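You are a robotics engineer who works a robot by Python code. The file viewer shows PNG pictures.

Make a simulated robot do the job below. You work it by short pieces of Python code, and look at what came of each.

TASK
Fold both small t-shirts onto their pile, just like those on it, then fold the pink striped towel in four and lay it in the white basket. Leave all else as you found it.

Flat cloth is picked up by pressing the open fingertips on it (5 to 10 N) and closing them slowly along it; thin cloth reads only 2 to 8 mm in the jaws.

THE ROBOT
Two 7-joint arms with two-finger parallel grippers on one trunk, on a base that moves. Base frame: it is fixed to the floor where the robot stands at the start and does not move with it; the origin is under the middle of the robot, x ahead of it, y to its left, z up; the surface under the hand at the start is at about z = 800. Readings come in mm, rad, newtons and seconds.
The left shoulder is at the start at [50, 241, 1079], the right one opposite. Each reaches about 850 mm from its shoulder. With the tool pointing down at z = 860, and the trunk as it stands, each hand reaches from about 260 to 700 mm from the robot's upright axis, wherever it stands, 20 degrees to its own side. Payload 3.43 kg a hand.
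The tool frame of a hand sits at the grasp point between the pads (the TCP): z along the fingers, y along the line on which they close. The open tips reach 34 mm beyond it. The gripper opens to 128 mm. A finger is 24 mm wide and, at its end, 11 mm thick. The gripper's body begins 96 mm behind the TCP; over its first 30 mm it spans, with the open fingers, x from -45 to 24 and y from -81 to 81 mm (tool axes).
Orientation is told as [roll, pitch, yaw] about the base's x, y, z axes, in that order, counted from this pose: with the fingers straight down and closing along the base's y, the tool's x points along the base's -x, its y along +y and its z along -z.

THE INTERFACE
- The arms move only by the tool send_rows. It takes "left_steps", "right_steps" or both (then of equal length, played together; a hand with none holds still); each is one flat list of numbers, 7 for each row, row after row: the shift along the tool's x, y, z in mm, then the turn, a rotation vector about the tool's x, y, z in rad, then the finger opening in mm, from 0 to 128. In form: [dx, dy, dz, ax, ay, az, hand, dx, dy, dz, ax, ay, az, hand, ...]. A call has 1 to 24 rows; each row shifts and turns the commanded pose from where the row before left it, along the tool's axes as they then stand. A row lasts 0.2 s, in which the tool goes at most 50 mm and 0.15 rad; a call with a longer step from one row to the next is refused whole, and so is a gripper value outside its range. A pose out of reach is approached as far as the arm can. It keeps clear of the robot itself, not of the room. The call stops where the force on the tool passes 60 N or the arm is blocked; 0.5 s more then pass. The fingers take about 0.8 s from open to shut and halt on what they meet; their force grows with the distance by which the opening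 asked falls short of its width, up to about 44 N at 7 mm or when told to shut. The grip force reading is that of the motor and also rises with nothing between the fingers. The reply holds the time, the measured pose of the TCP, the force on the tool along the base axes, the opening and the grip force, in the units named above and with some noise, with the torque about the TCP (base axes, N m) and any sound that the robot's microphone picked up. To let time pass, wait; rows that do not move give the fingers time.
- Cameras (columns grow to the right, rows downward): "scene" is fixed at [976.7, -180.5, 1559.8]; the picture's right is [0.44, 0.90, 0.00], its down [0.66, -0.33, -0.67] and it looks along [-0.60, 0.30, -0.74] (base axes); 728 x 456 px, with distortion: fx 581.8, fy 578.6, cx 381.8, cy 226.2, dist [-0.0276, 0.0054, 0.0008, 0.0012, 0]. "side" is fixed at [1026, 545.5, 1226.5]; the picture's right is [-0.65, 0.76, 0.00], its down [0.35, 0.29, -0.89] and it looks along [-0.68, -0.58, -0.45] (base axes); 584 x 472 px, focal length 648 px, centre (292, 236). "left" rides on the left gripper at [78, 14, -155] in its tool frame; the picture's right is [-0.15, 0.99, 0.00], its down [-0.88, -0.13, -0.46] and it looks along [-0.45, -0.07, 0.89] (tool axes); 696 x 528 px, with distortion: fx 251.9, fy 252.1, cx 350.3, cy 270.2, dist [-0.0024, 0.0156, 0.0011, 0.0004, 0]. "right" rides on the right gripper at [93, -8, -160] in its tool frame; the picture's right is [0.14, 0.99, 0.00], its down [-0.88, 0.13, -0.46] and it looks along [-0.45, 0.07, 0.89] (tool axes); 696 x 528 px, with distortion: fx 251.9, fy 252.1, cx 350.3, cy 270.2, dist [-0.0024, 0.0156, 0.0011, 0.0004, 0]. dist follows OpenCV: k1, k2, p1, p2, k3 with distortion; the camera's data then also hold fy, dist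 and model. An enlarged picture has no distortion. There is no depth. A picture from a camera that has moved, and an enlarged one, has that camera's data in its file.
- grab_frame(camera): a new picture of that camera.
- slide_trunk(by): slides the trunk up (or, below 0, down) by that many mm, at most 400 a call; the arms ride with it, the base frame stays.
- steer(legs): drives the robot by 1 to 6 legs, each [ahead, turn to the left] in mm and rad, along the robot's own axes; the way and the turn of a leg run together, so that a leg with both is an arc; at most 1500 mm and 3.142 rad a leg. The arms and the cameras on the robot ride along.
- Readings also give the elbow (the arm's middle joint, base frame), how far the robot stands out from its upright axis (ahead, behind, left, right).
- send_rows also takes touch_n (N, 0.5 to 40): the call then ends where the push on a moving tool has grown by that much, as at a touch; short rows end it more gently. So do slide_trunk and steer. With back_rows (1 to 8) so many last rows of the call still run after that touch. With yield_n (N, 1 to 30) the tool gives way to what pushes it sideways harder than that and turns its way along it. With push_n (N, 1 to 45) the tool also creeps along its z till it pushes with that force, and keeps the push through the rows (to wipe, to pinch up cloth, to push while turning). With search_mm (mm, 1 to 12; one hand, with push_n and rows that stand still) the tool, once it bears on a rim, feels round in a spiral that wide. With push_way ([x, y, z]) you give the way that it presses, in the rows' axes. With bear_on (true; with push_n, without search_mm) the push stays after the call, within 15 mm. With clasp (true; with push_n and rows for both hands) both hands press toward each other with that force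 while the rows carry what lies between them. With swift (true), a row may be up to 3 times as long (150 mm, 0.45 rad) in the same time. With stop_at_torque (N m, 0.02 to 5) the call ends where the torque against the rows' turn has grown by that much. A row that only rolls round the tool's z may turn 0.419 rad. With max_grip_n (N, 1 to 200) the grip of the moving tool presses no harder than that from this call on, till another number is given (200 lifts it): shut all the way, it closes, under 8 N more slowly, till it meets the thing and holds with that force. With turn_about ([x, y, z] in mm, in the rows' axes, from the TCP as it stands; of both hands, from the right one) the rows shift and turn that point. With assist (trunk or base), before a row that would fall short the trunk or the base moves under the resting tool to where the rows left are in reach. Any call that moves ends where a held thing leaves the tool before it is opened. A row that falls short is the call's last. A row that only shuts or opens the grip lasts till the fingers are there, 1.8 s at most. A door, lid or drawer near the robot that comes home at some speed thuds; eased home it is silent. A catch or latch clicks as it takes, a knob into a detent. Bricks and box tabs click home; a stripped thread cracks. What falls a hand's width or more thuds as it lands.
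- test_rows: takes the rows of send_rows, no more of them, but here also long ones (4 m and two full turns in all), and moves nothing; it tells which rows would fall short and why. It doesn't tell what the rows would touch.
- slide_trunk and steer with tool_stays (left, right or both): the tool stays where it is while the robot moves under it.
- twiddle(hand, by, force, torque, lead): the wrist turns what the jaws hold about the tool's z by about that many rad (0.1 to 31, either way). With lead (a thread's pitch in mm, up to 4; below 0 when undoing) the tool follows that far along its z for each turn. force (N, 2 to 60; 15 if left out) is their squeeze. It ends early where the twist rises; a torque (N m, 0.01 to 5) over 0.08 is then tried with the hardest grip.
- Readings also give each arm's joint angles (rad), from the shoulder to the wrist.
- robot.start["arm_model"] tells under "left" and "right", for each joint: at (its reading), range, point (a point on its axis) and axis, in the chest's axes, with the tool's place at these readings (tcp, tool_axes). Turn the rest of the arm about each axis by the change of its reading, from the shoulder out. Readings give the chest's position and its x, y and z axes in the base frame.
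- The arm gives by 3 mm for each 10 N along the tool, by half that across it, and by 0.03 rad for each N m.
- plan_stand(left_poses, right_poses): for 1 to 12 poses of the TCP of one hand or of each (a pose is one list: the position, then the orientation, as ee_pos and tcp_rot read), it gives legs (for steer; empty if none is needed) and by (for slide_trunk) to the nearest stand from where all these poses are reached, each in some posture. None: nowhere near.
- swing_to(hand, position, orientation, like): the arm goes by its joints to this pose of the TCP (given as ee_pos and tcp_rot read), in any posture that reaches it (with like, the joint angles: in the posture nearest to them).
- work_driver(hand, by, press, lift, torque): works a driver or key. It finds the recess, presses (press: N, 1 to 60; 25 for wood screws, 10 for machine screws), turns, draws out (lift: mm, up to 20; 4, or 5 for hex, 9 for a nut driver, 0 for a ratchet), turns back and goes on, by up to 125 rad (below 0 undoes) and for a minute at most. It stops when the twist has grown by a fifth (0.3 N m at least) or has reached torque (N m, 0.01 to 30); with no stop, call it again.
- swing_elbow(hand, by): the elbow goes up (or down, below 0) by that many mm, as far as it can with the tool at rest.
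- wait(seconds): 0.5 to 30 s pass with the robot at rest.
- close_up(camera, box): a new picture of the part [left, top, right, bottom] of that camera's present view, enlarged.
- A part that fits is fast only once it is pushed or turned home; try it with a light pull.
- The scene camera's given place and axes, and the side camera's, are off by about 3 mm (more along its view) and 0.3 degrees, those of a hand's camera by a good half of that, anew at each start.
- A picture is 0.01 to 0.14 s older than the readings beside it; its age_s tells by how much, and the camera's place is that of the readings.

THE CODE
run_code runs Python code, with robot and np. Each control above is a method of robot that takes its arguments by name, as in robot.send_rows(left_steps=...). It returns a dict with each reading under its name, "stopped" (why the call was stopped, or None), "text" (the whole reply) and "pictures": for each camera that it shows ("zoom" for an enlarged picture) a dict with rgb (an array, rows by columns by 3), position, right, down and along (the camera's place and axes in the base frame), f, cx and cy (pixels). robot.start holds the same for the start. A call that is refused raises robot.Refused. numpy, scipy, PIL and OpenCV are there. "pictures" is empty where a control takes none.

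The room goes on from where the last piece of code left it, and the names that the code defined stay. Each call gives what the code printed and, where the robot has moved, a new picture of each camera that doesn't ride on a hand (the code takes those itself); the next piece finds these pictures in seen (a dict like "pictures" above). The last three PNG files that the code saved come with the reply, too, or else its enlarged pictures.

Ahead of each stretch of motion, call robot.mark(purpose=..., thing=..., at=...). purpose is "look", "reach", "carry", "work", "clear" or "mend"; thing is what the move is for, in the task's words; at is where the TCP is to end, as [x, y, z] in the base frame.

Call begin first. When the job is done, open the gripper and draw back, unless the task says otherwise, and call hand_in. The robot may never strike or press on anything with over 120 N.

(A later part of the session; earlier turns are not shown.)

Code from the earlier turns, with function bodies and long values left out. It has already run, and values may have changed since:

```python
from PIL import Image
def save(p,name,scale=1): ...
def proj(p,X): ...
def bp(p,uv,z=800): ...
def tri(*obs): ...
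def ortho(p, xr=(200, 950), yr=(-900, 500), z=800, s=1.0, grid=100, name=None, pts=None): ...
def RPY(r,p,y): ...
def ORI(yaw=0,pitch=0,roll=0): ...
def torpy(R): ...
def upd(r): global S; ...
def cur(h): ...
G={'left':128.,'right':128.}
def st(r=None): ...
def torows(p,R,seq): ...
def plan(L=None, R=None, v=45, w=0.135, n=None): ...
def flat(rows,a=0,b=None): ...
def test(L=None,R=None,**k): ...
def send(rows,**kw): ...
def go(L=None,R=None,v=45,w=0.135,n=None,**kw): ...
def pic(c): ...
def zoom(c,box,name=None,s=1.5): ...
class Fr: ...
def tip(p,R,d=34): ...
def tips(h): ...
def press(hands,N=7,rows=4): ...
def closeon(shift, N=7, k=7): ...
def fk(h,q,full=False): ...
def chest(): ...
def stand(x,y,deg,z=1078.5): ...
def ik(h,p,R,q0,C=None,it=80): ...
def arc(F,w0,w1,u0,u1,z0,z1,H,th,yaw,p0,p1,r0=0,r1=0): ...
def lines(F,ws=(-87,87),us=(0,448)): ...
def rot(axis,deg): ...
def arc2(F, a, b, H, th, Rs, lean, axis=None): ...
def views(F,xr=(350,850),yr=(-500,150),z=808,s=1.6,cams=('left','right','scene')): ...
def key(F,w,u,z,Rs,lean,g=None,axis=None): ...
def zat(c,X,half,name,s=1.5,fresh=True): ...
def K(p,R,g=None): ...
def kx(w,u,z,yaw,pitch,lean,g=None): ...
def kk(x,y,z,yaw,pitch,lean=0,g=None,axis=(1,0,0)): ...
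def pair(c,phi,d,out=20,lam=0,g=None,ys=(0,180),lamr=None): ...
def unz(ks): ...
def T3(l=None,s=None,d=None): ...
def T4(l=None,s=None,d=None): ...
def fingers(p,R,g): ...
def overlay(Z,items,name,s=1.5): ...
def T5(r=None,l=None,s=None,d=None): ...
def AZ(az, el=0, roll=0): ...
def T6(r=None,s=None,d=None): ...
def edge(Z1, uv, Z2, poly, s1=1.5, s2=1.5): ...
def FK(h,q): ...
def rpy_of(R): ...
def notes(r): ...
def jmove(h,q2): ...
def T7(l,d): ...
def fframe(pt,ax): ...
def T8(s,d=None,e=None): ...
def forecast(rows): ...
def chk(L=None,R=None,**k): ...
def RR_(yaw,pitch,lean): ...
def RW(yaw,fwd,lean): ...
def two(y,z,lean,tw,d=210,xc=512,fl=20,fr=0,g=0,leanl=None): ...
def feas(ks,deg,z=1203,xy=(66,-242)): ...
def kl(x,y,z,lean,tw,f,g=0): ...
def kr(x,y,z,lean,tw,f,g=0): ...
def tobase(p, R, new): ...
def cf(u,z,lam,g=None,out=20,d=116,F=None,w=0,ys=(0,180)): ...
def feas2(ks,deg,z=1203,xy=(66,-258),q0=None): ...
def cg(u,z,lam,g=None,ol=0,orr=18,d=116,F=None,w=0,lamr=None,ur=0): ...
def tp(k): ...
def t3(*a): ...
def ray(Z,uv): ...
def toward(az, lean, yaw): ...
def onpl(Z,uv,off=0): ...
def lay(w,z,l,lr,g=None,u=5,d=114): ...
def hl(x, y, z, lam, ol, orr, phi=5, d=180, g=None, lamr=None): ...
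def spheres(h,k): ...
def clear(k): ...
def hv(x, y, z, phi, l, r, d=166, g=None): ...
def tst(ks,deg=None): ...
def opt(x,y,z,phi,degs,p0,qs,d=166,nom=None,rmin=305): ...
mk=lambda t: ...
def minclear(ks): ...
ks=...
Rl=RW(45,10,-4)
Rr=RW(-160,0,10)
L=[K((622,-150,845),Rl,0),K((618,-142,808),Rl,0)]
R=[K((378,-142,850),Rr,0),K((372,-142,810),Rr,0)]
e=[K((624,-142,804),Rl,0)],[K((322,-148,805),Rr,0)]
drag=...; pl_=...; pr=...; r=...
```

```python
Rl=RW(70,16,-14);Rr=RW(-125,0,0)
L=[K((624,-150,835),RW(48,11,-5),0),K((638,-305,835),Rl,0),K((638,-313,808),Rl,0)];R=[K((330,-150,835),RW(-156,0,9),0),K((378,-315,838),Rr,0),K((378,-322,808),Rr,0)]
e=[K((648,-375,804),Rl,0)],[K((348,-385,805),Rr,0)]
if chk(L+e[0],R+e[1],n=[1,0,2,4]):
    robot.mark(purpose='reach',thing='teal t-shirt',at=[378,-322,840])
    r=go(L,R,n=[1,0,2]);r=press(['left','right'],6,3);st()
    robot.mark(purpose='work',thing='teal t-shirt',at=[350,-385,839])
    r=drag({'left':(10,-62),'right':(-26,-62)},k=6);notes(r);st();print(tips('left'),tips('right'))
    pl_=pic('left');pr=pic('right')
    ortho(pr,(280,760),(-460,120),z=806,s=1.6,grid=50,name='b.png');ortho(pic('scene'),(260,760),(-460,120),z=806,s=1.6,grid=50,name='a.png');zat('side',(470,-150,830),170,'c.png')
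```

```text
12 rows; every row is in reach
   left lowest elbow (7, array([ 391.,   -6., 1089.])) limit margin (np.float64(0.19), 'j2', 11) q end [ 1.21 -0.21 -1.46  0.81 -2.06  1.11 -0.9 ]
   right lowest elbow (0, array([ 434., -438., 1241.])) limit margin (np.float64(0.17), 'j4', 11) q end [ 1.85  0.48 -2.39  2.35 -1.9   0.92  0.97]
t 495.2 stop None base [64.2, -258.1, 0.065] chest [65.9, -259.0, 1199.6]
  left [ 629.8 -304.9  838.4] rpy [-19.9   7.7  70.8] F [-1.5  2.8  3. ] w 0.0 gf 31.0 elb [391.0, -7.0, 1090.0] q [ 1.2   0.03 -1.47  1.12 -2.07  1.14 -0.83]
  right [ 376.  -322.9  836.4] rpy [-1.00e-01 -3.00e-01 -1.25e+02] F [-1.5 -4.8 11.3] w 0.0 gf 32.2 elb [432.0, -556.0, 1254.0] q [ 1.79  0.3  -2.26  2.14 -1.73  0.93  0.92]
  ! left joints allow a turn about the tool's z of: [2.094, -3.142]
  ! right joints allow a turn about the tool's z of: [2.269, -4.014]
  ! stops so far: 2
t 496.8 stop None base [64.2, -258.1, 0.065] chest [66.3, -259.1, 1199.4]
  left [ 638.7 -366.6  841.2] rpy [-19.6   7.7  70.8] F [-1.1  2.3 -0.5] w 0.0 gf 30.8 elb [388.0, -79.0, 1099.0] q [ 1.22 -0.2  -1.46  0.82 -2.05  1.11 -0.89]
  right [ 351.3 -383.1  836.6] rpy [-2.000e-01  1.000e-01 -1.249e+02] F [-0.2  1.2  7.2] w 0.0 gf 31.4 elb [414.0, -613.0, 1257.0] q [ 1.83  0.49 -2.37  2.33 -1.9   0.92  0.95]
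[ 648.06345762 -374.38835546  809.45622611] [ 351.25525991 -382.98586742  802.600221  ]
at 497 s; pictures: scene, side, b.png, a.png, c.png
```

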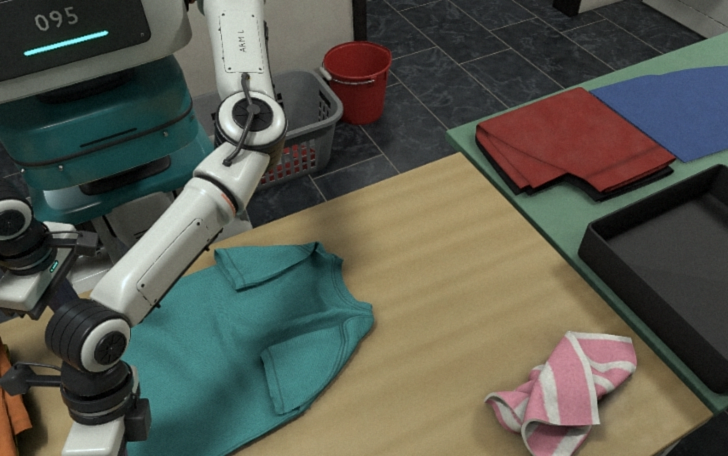

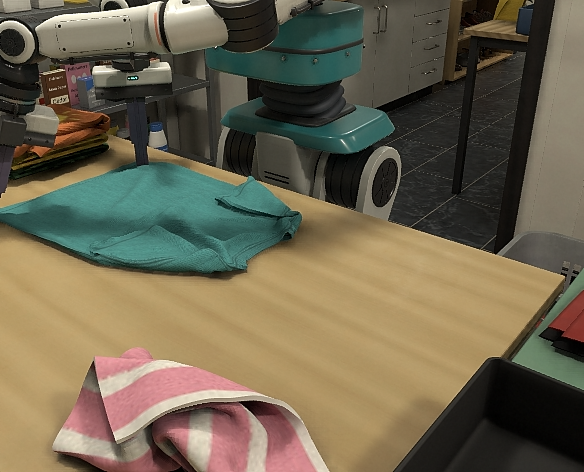

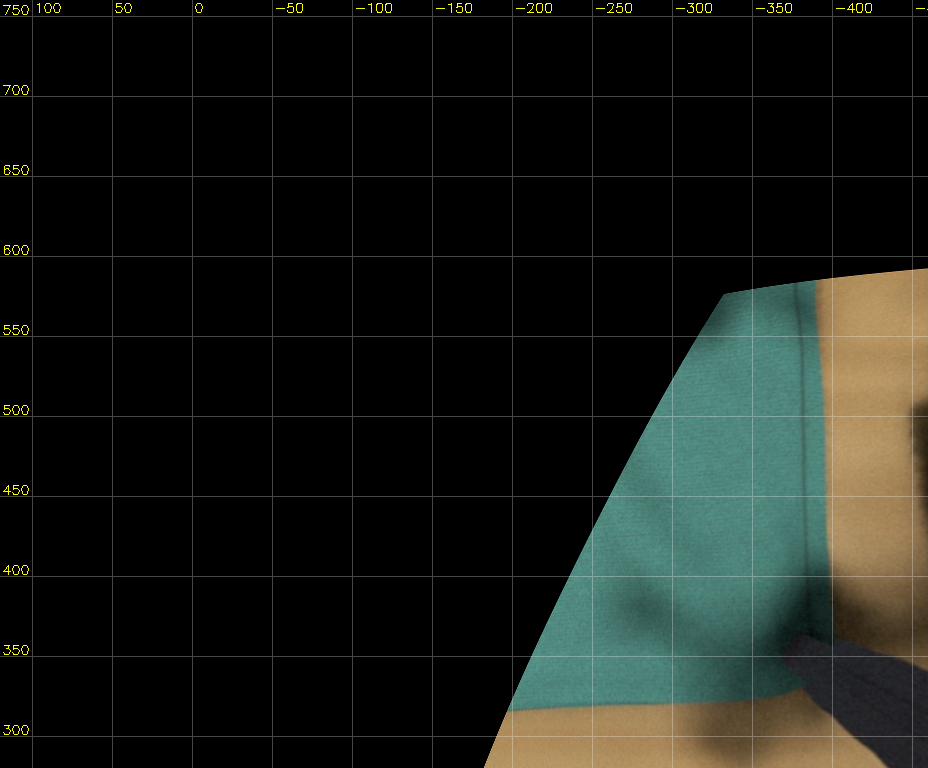

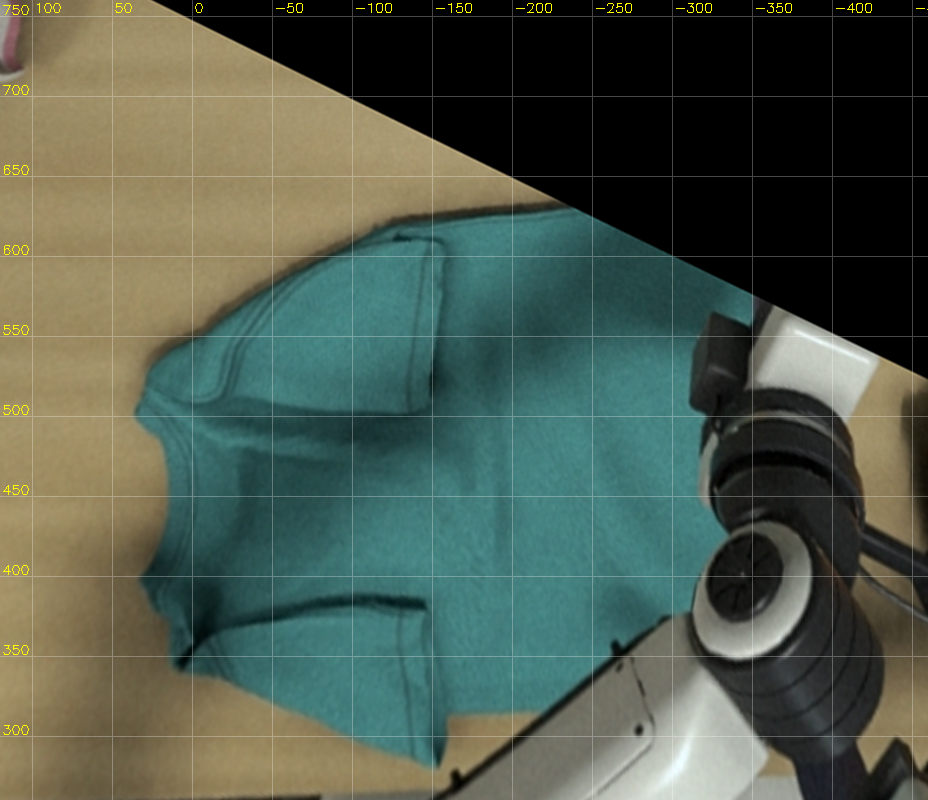

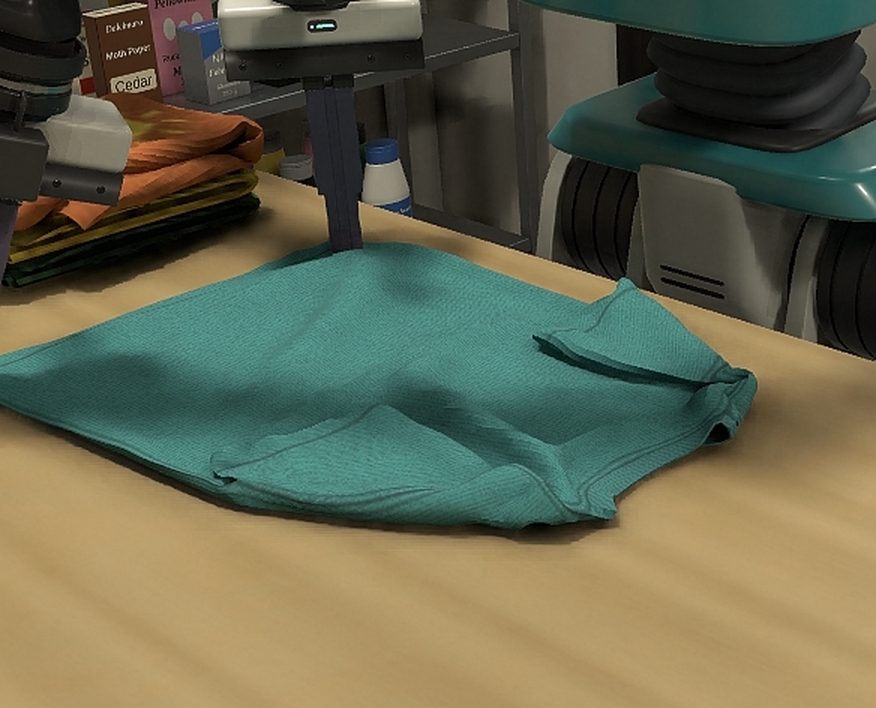

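```python
Rl=RW(20,6,0)
L=[K((640,-360,845),RW(68,15,-12),0),K((600,-170,865),RW(40,8,-4),0),K((572,-62,845),Rl,0),K((572,-56,813),Rl,0)]
R=[K((353,-380,850),RW(-123,0,0),10),K((450,-370,880),RW(-105,0,0),28),K((590,-360,880),RW(-88,0,0),28),K((612,-356,875),RW(-85,0,0),28)]
print(minclear(list(zip(L,R))))
if chk(L,R,n=[1,0,0,2]):
    robot.mark(purpose='reach',thing='teal t-shirt',at=[568,-56,846])
    r=go(L,R,n=[1,0,0,2]);r=press(['left'],5,3);st()
    robot.mark(purpose='work',thing='teal t-shirt',at=[590,-52,842])
    r=drag({'left':(20,4)},N=5,k=3);notes(r)
    r=go([K((585,-70,850),RW(14,4,0),20),K((562,-150,880),RW(5,0,8),36)],None,n=[2,0]);st()
    pl_=pic('left');pr=pic('right')
    ortho(pr,(280,760),(-460,120),z=806,s=1.6,grid=50,name='b.png');ortho(pic('scene'),(260,760),(-460,120),z=806,s=1.6,grid=50,name='a.png');zat('side',(470,-150,830),170,'c.png')
```

```text
[9.0, 22.0, 105.0]
13 rows; every row is in reach
   left lowest elbow (0, array([ 393.,  -69., 1108.])) limit margin (np.float64(0.23), 'j2', 0) q end [ 1.3   0.62 -1.55  1.57 -1.88  1.36 -1.88]
   right lowest elbow (12, array([ 429., -568., 1254.])) limit margin (np.float64(0.13), 'j4', 1) q end [ 1.79  0.35 -2.12  1.34 -1.24  1.18 -0.73]
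t 500.8 stop None base [64.2, -258.1, 0.065] chest [66.6, -259.0, 1200.8]
  left [569.3 -55.1 844.4] rpy [-2.1 -5.6 20.1] F [-2.5  0.3  2. ] w 0.0 gf 30.7 elb [345.0, 164.0, 1130.0] q [ 1.3   0.62 -1.57  1.56 -1.87  1.35 -1.88]
  right [ 610.7 -357.4  905.1] rpy [ -0.1  -0.3 -85.1] F [-2.4 -0.5 -0.6] w 28.1 gf 0.0 elb [430.0, -577.0, 1237.0] q [ 1.72  0.38 -2.02  1.34 -1.34  1.24 -0.7 ]
  ! left joints allow a turn about the tool's z of: [1.047, -5.411]
  ! stops so far: 2
t 503.4 stop None base [64.2, -258.1, 0.065] chest [66.6, -258.7, 1200.8]
  left [ 561.4 -154.6  914.1] rpy [ 8.1 -1.   5. ] F [-0.7  0.9  1. ] w 36.0 gf 0.0 elb [399.0, 65.0, 1166.0] q [ 1.46  0.26 -1.58  1.39 -1.74  1.64 -1.98]
  right [ 610.6 -357.2  905.1] rpy [ -0.1  -0.3 -85.1] F [-1.9 -1.1 -1. ] w 28.1 gf 0.1 elb [430.0, -576.0, 1237.0] q [ 1.72  0.38 -2.02  1.34 -1.34  1.24 -0.7 ]
at 503 s; pictures: scene, side, b.png, a.png, c.png
```

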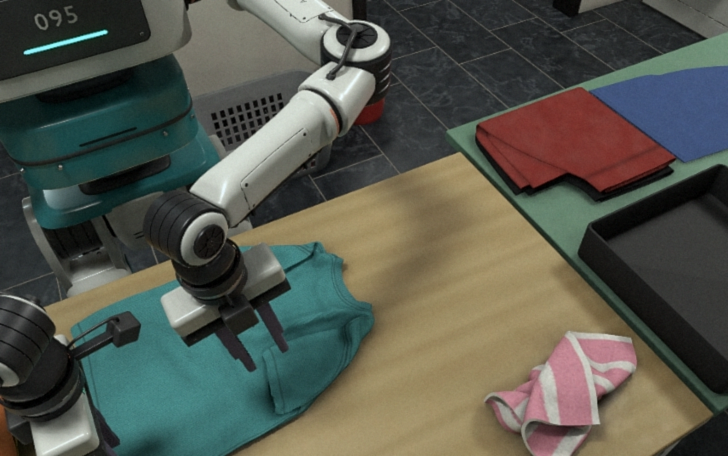

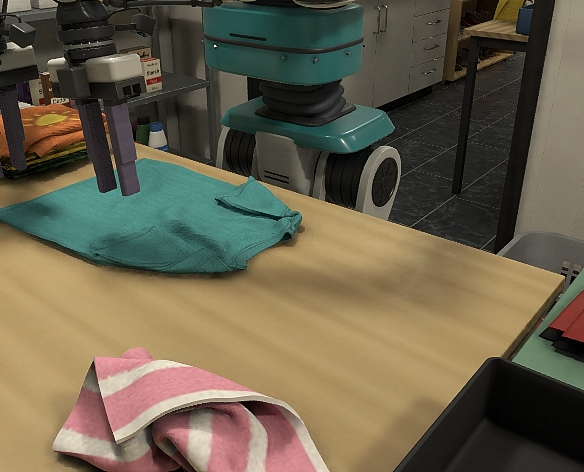

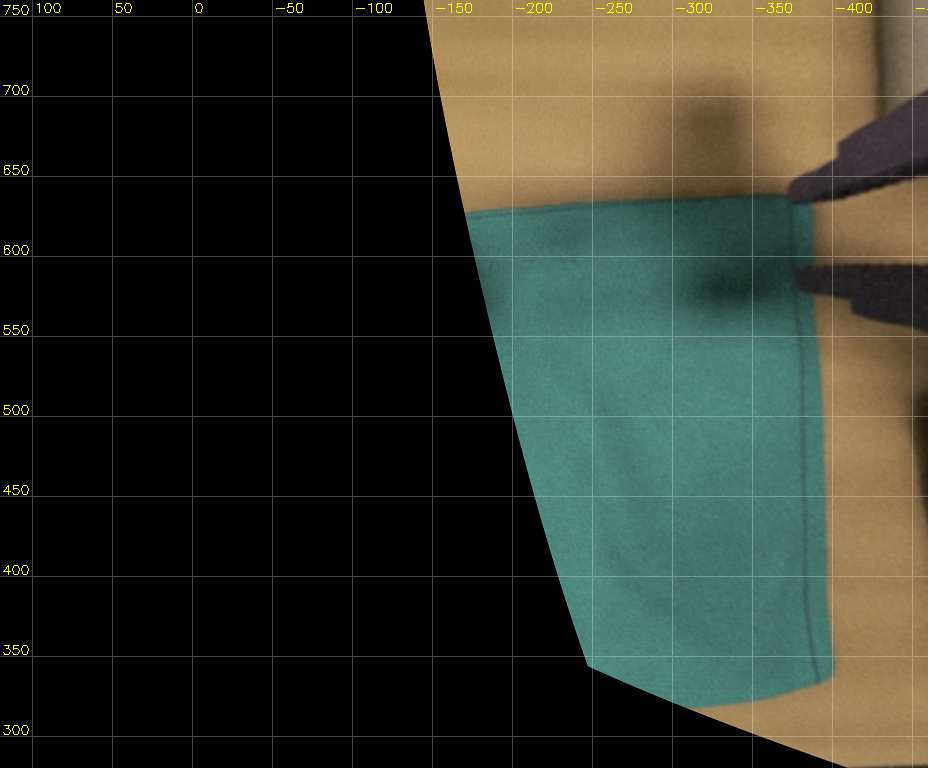

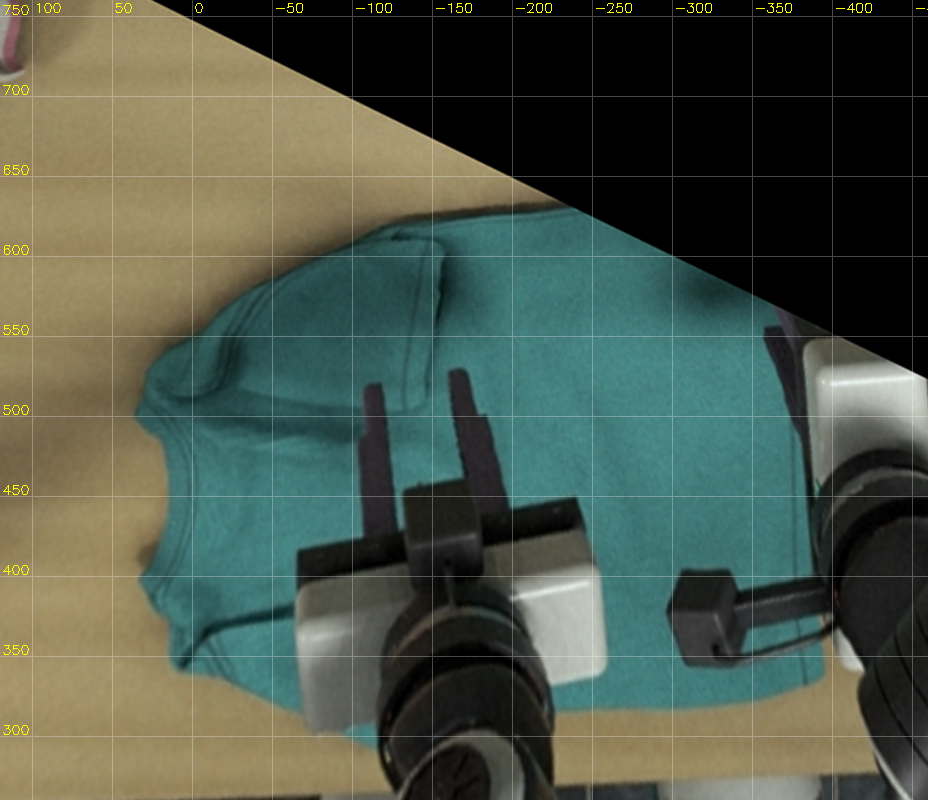

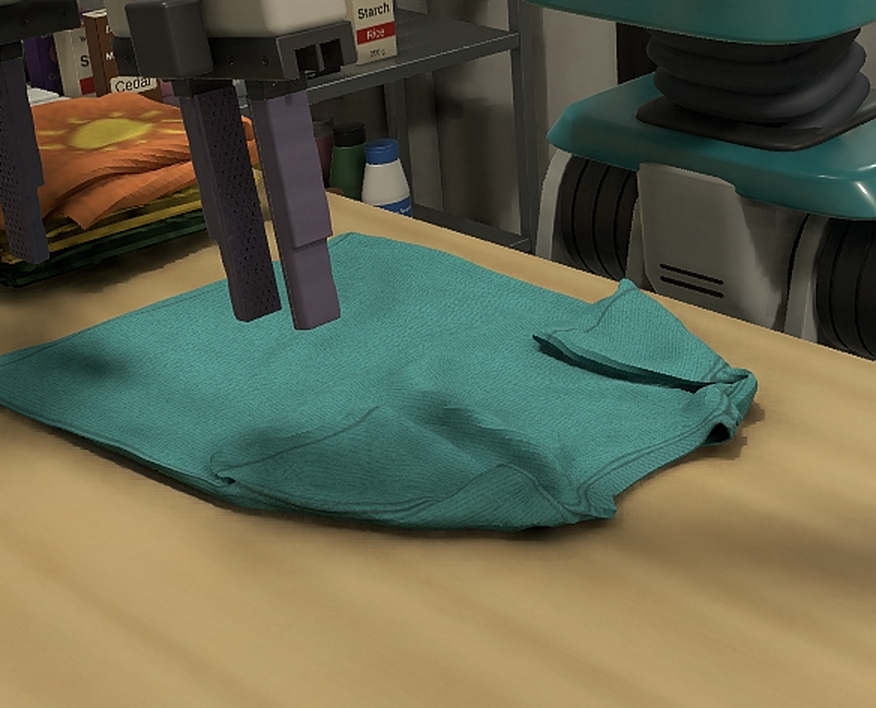

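```python
T=Fr((482,-394),4.0)
RLs=toward(88,9,0);pL=T(88,246,810)
RRs=ORI(-86);pR=T(141,44,806)
ZL=zat('left',pL,130,'b.png');overlay(ZL,[(pL,RLs,36)],'b.png')
ZR=zat('right',pR,130,'a.png');overlay(ZR,[(pR,RRs,28)],'a.png')
Z2=zat('side',pL,60,'c.png');overlay(Z2,[(pL,RLs,36)],'c.png')
print(pL,pR)
```

```text
[ 552.62554388 -142.46067395  810.        ] [ 619.58724624 -340.27151899  806.        ]
at 503 s; pictures: b.png, a.png, c.png
```

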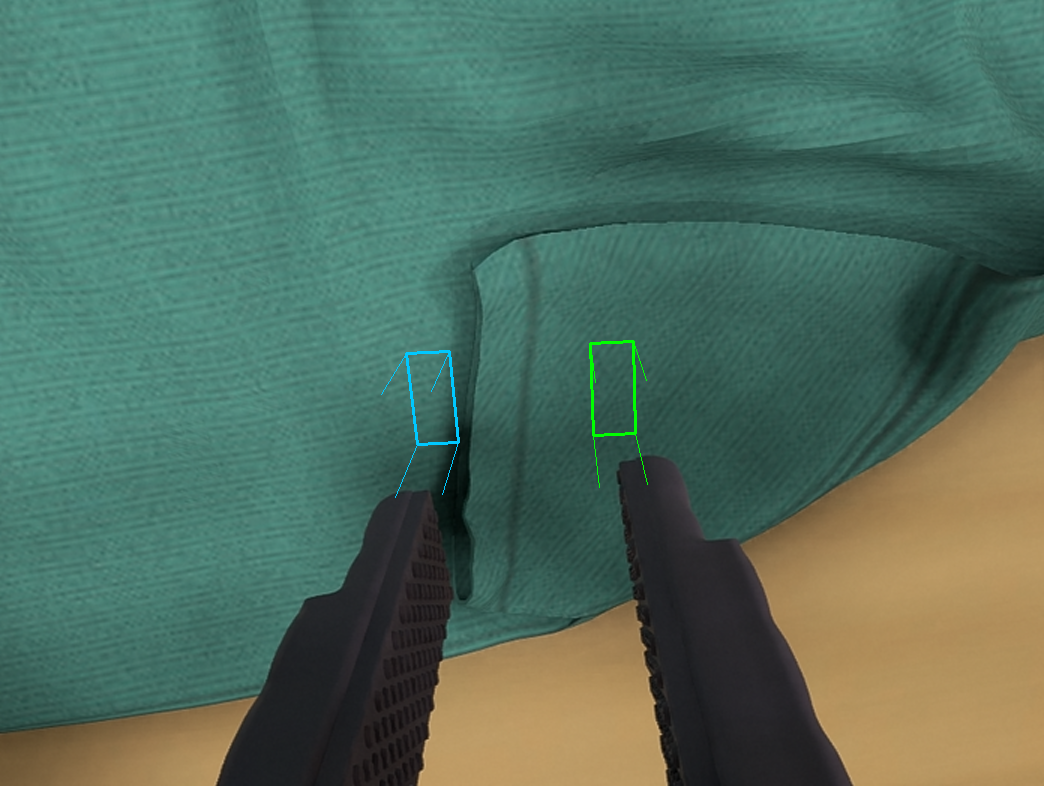

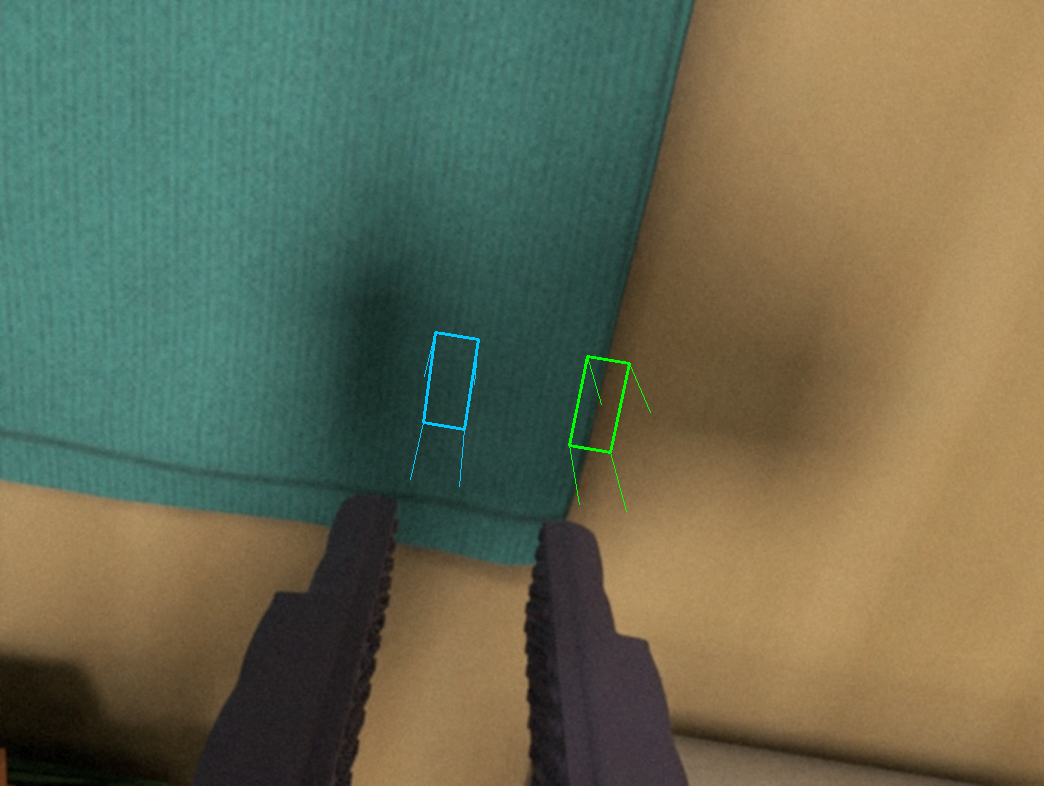

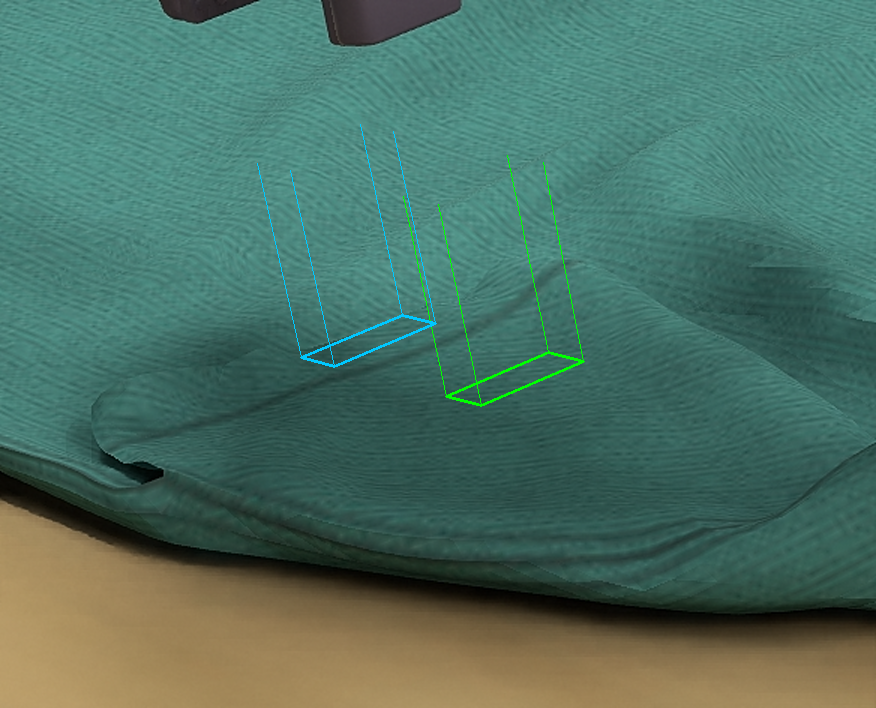

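```python
RLs=toward(88,5,0);pL=T(88,243,808);pR=T(148,44,806)
robot.mark(purpose='reach',thing='teal t-shirt',at=[float(v) for v in tip(pL,RLs)])
r=go([K(pL+[0,0,22],RLs,36),K(pL,RLs,36)],[K(pR+[0,0,22],RRs,28),K(pR,RRs,28)],n=[2,2]);st()
r=press(['right'],7,3);r=closeon({'right':-11},7)
k=6;r=send({'left':[[0,14/k,1/k,0,0,0,36*(1-(i+1)/k)] for i in range(k)]+[[0,0,0,0,0,0,0]]*2});notes(r);st();print(T.inv(tips('left')),T.inv(tips('right')),tips('left')[2])
ZL=zat('left',pL,110,'b.png');ZR=zat('right',pR,110,'a.png');Z2=zat('side',pL,60,'c.png')
```

```text
t 504.6 stop None base [64.3, -258.1, 0.065] chest [66.6, -259.0, 1200.8]
  left [ 552.6 -148.7  841.1] rpy [ 4.8 -0.3  0. ] F [-0.9 -1.9  2.5] w 36.0 gf 0.0 elb [388.0, 78.0, 1129.0] q [ 1.34  0.31 -1.63  1.4  -1.82  1.48 -2.08]
  right [ 626.3 -340.3  840.2] rpy [ -0.1   0.1 -86.1] F [-0.3 -2.4  1. ] w 28.1 gf 0.0 elb [439.0, -544.0, 1193.0] q [ 1.57  0.28 -2.03  1.15 -1.37  1.16 -0.74]
  ! left joints allow a turn about the tool's z of: [0.873, -5.411]
  ! stops so far: 2
t 509.1 stop None base [64.2, -258.1, 0.065] chest [66.2, -258.9, 1200.8]
  left [ 552.7 -134.7  841.4] rpy [ 4.8 -0.4  0.1] F [-1.3 -3.1  2.2] w 4.3 gf 5.9 elb [385.0, 90.0, 1130.0] q [ 1.34  0.35 -1.63  1.43 -1.82  1.47 -2.09]
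  right [ 617.4 -340.2  836.5] rpy [  0.    0.1 -85.8] F [ 1.9 -0.2  6.1] w 3.0 gf 43.7 elb [438.0, -549.0, 1193.0] q [ 1.57  0.29 -2.03  1.2  -1.39  1.14 -0.71]
[ 89.  256.6] [138.8  44.3] 807.5207115443252
at 509 s; pictures: scene, side, b.png, a.png, c.png
```

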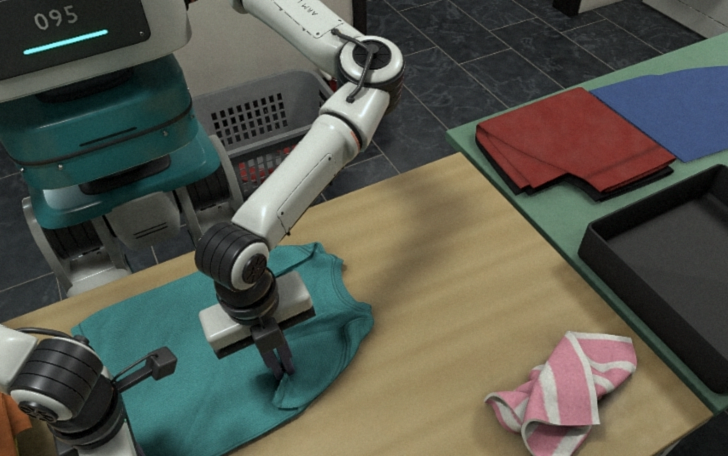

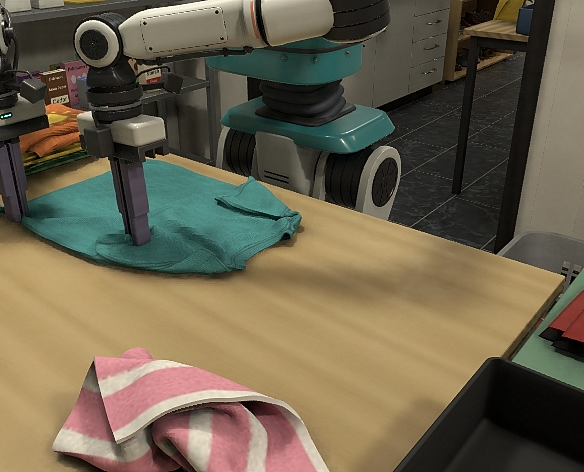

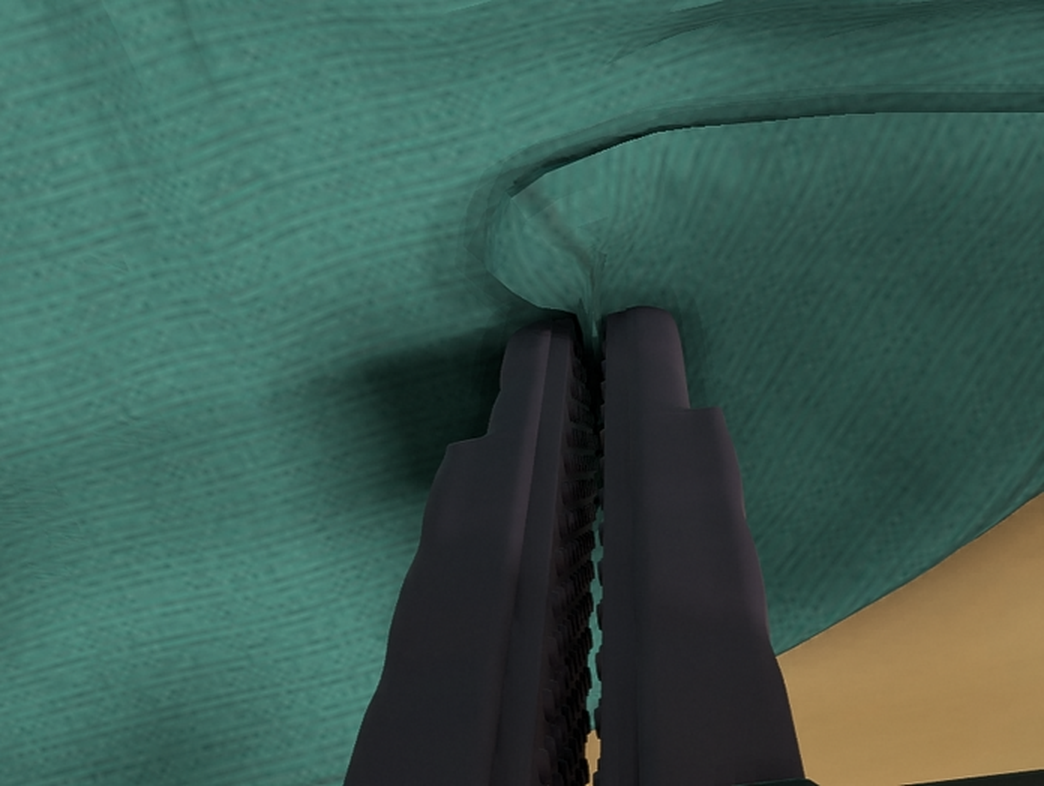

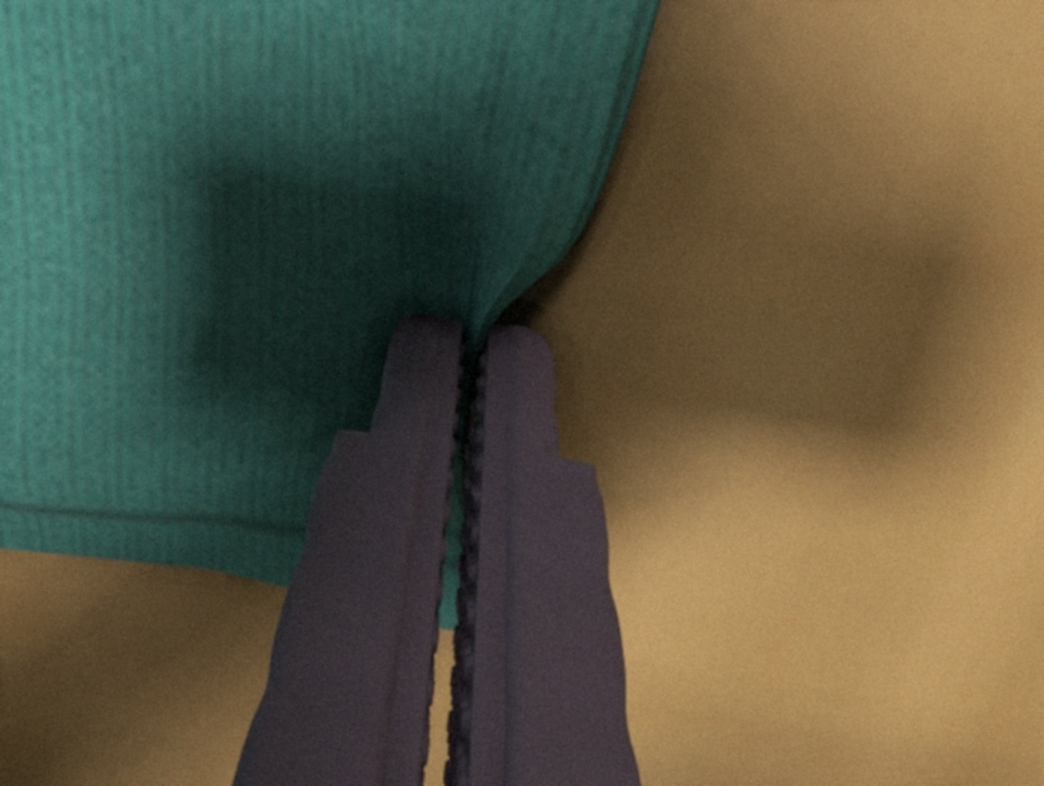

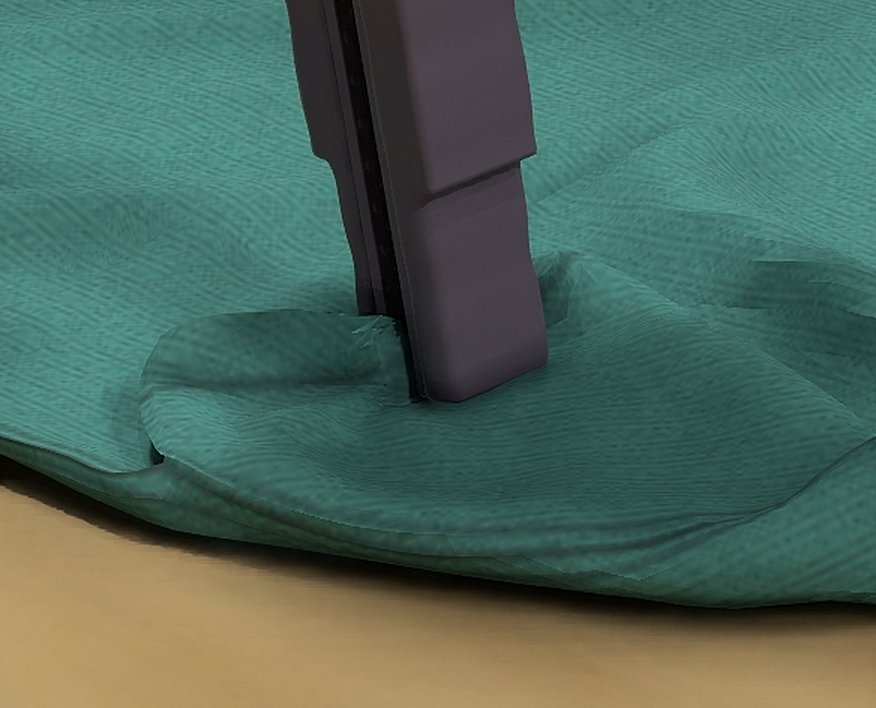

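```python
L=[K(T(92,262,832),toward(85,6,-2)),K(T(84,276,862),toward(70,9,-10)),K(T(62,286,876),toward(55,12,-20)),K(T(30,298,868),toward(42,16,-30)),K(T(0,308,848),toward(34,20,-38)),K(T(-18,313,832),toward(30,22,-42))]
R=arc2(T,(139,44,803),(45,44,821),38,[30,60,90,120,150,180],RRs,-30)
print(minclear(list(zip(L,R))))
if chk(L,R,v=24):
    robot.mark(purpose='work',thing='teal t-shirt',at=[float(v) for v in L[-1][0]])
    r=go(L,R,v=24);notes(r);st()
    ortho(pic('scene'),(260,700),(-460,100),z=810,s=1.7,grid=50,name='a.png',pts=lines(T,us=(0,430)));zat('side',(490,-150,830),170,'c.png')
    ortho(pic('right'),(260,700),(-460,100),z=810,s=1.7,grid=50,name='b.png',pts=lines(T,us=(0,430)))
```

```text
[-1.0, -1.0, 4.0, 21.0, 39.0]
12 rows; every row is in reach
   left lowest elbow (0, array([ 385.,   91., 1137.])) limit margin (np.float64(0.28), 'j4', 11) q end [ 1.42  0.59 -1.87  2.23 -2.23  1.57 -2.2 ]
   right lowest elbow (0, array([ 436., -559., 1205.])) limit margin (np.float64(0.3), 'j3', 11) q end [ 1.71  0.45 -2.26  2.14 -2.41  1.13  0.44]
  ! left joints allow a turn about the tool's z of: [1.222, -5.76]
  ! right joints allow a turn about the tool's z of: [3.491, -3.665]
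  ! stops so far: 2
t 512.1 stop None base [64.2, -258.1, 0.065] chest [66.6, -258.8, 1201.4]
  left [430.9 -89.3 863.9] rpy [ 20.9  -6.3 -43.4] F [-0.7 -0.5  3.4] w 4.0 gf 4.6 elb [355.0, 158.0, 1156.0] q [ 1.42  0.59 -1.87  2.23 -2.22  1.57 -2.21]
  right [ 504.8 -348.6  845.8] rpy [ 29.9  -0.1 -86.2] F [-0.7 -2.5  0.4] w 2.6 gf 43.6 elb [424.0, -601.0, 1220.0] q [ 1.68  0.46 -2.26  2.14 -2.43  1.15  0.44]
at 512 s; pictures: scene, side, a.png, c.png, b.png
```

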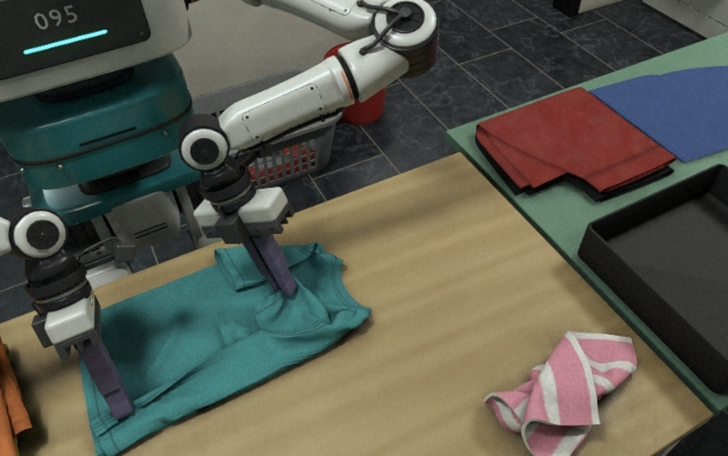

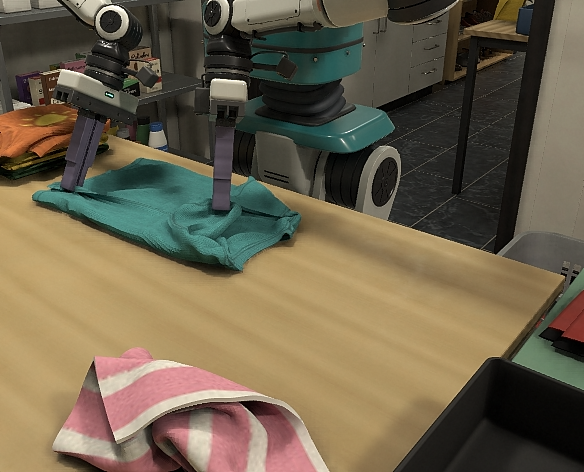

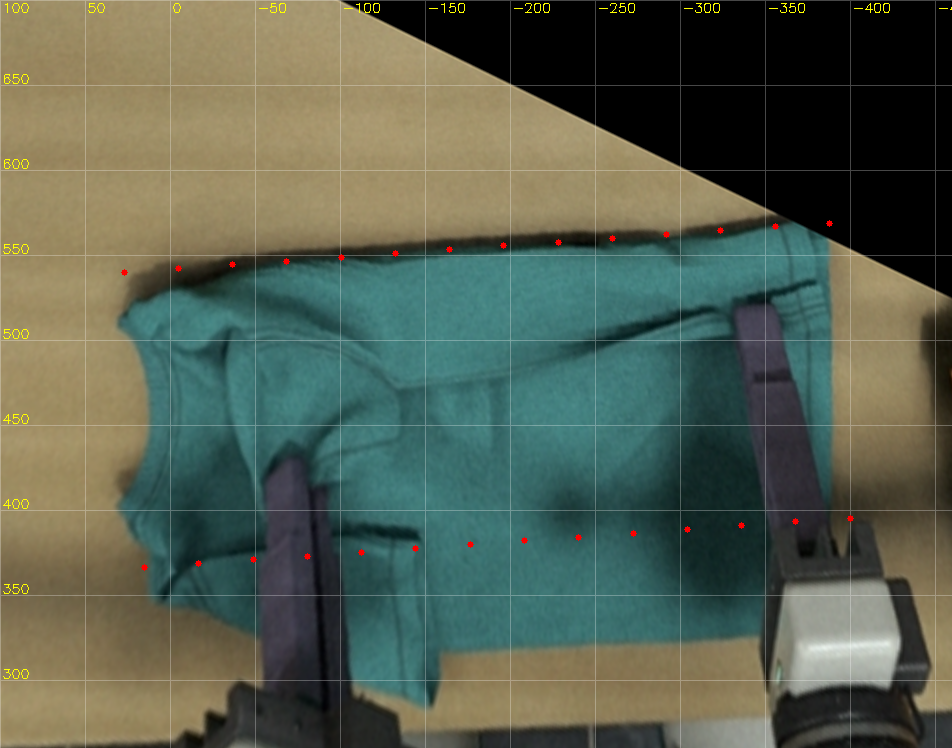

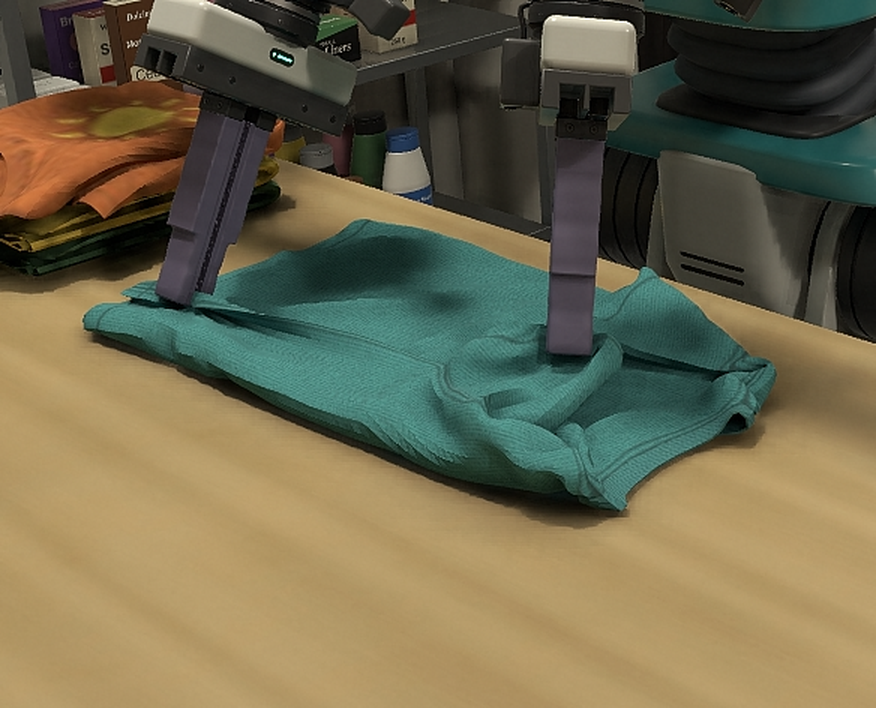

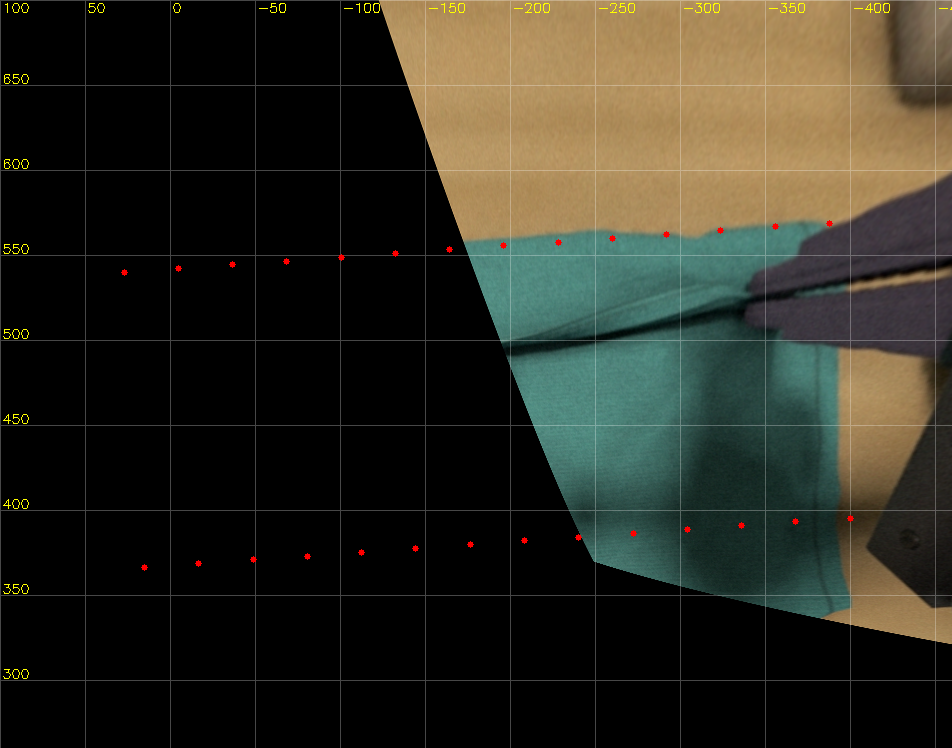

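```python
Rl=toward(30,22,-42);Rr=rot(T.u,-30)@RRs
L=[K(T(-25,310,830),Rl,28),K(T(-52,298,826),toward(30,16,-40),28),K(T(-70,290,862),toward(40,10,-30),30),K(T(-118,250,882),toward(94,5,6),36)]
R=[K(T(38,44,819),Rr,26),K(T(6,44,814),rot(T.u,-22)@RRs,26),K(T(-15,44,845),rot(T.u,-14)@RRs,26),K(T(-135,30,872),RW(-86,0,-6),28)]
print(minclear(list(zip(L,R))))
if chk(L,R,n=[3,3,2,0]) and min(minclear(list(zip(L,R))))>10:
    robot.mark(purpose='clear',thing='teal t-shirt',at=[float(v) for v in L[-1][0]])
    r=go(L,R,n=[3,3,2,0]);notes(r);st()
    ortho(pic('scene'),(260,700),(-460,100),z=810,s=1.7,grid=50,name='a.png',pts=lines(T,us=(0,430)));zat('side',(450,-150,830),150,'c.png')
    pl_=pic('left');pr=pic('right');Image.fromarray(np.hstack([pl_['rgb'],pr['rgb']]).astype(np.uint8)).save('b.png')
```

```text
[39.0, 30.0, -10.0]
13 rows; every row is in reach
   left lowest elbow (12, array([ 373.,  123., 1142.])) limit margin (np.float64(0.24), 'j4', 6) q end [ 1.36  0.46 -1.57  2.25 -1.76  1.7  -1.32]
   right lowest elbow (0, array([ 424., -602., 1221.])) limit margin (np.float64(0.15), 'j4', 12) q end [ 1.88  0.47 -2.11  2.36 -1.62  1.2   0.25]
at 512 s; pictures: scene, side
```

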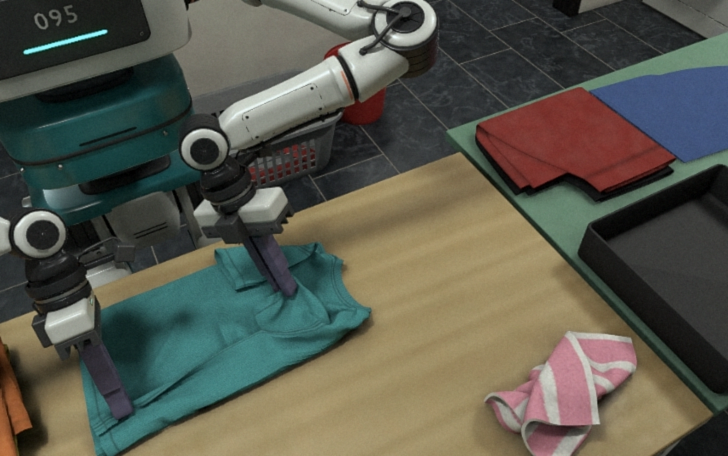

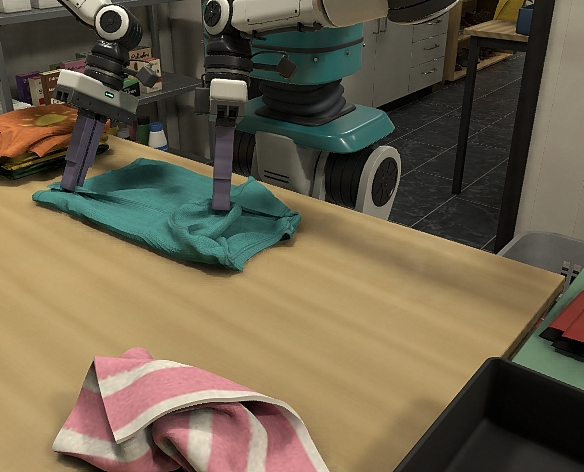

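```python
R[3]=K(T(-135,36,872),RW(-86,0,10),28);R[2]=K(T(-15,44,845),rot((1,0,0),4)@rot(T.u,-14)@RRs,26)
print(minclear(list(zip(L,R))))
if chk(L,R,n=[3,3,2,0]) and min(minclear(list(zip(L,R))))>10:
    robot.mark(purpose='clear',thing='teal t-shirt',at=[float(v) for v in L[-1][0]])
    r=go(L,R,n=[3,3,2,0]);notes(r);st()
    ortho(pic('scene'),(260,700),(-460,100),z=810,s=1.7,grid=50,name='a.png',pts=lines(T,us=(0,430)));zat('side',(450,-150,830),150,'c.png')
    pl_=pic('left');pr=pic('right');Image.fromarray(np.hstack([pl_['rgb'],pr['rgb']]).astype(np.uint8)).save('b.png')
```

```text
[39.0, 39.0, 33.0]
13 rows; every row is in reach
   left lowest elbow (12, array([ 373.,  123., 1142.])) limit margin (np.float64(0.24), 'j4', 6) q end [ 1.36  0.46 -1.57  2.25 -1.76  1.7  -1.32]
   right lowest elbow (0, array([ 424., -602., 1221.])) limit margin (np.float64(0.03), 'j4', 12) q end [ 1.89  0.77 -2.19  2.48 -1.78  0.98  0.11]
  ! left joints allow a turn about the tool's z of: [1.571, -4.363]
  ! right joints allow a turn about the tool's z of: [2.967, -3.142]
  ! stops so far: 2
t 515.8 stop None base [64.2, -258.1, 0.065] chest [66.6, -259.0, 1199.9]
  left [ 347.9 -156.   916.2] rpy [ 4.9 -0.1  6. ] F [-0.6 -0.1  0.1] w 36.0 gf 0.1 elb [373.0, 123.0, 1142.0] q [ 1.37  0.46 -1.57  2.25 -1.75  1.7  -1.32]
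  right [ 344.7 -372.9  906.1] rpy [  0.6   9.9 -85.8] F [ 0.  -1.8 -1.1] w 27.7 gf 0.2 elb [370.0, -685.0, 1266.0] q [ 1.9   0.77 -2.2   2.48 -1.76  0.97  0.11]
at 516 s; pictures: scene, side, a.png, c.png, b.png
```

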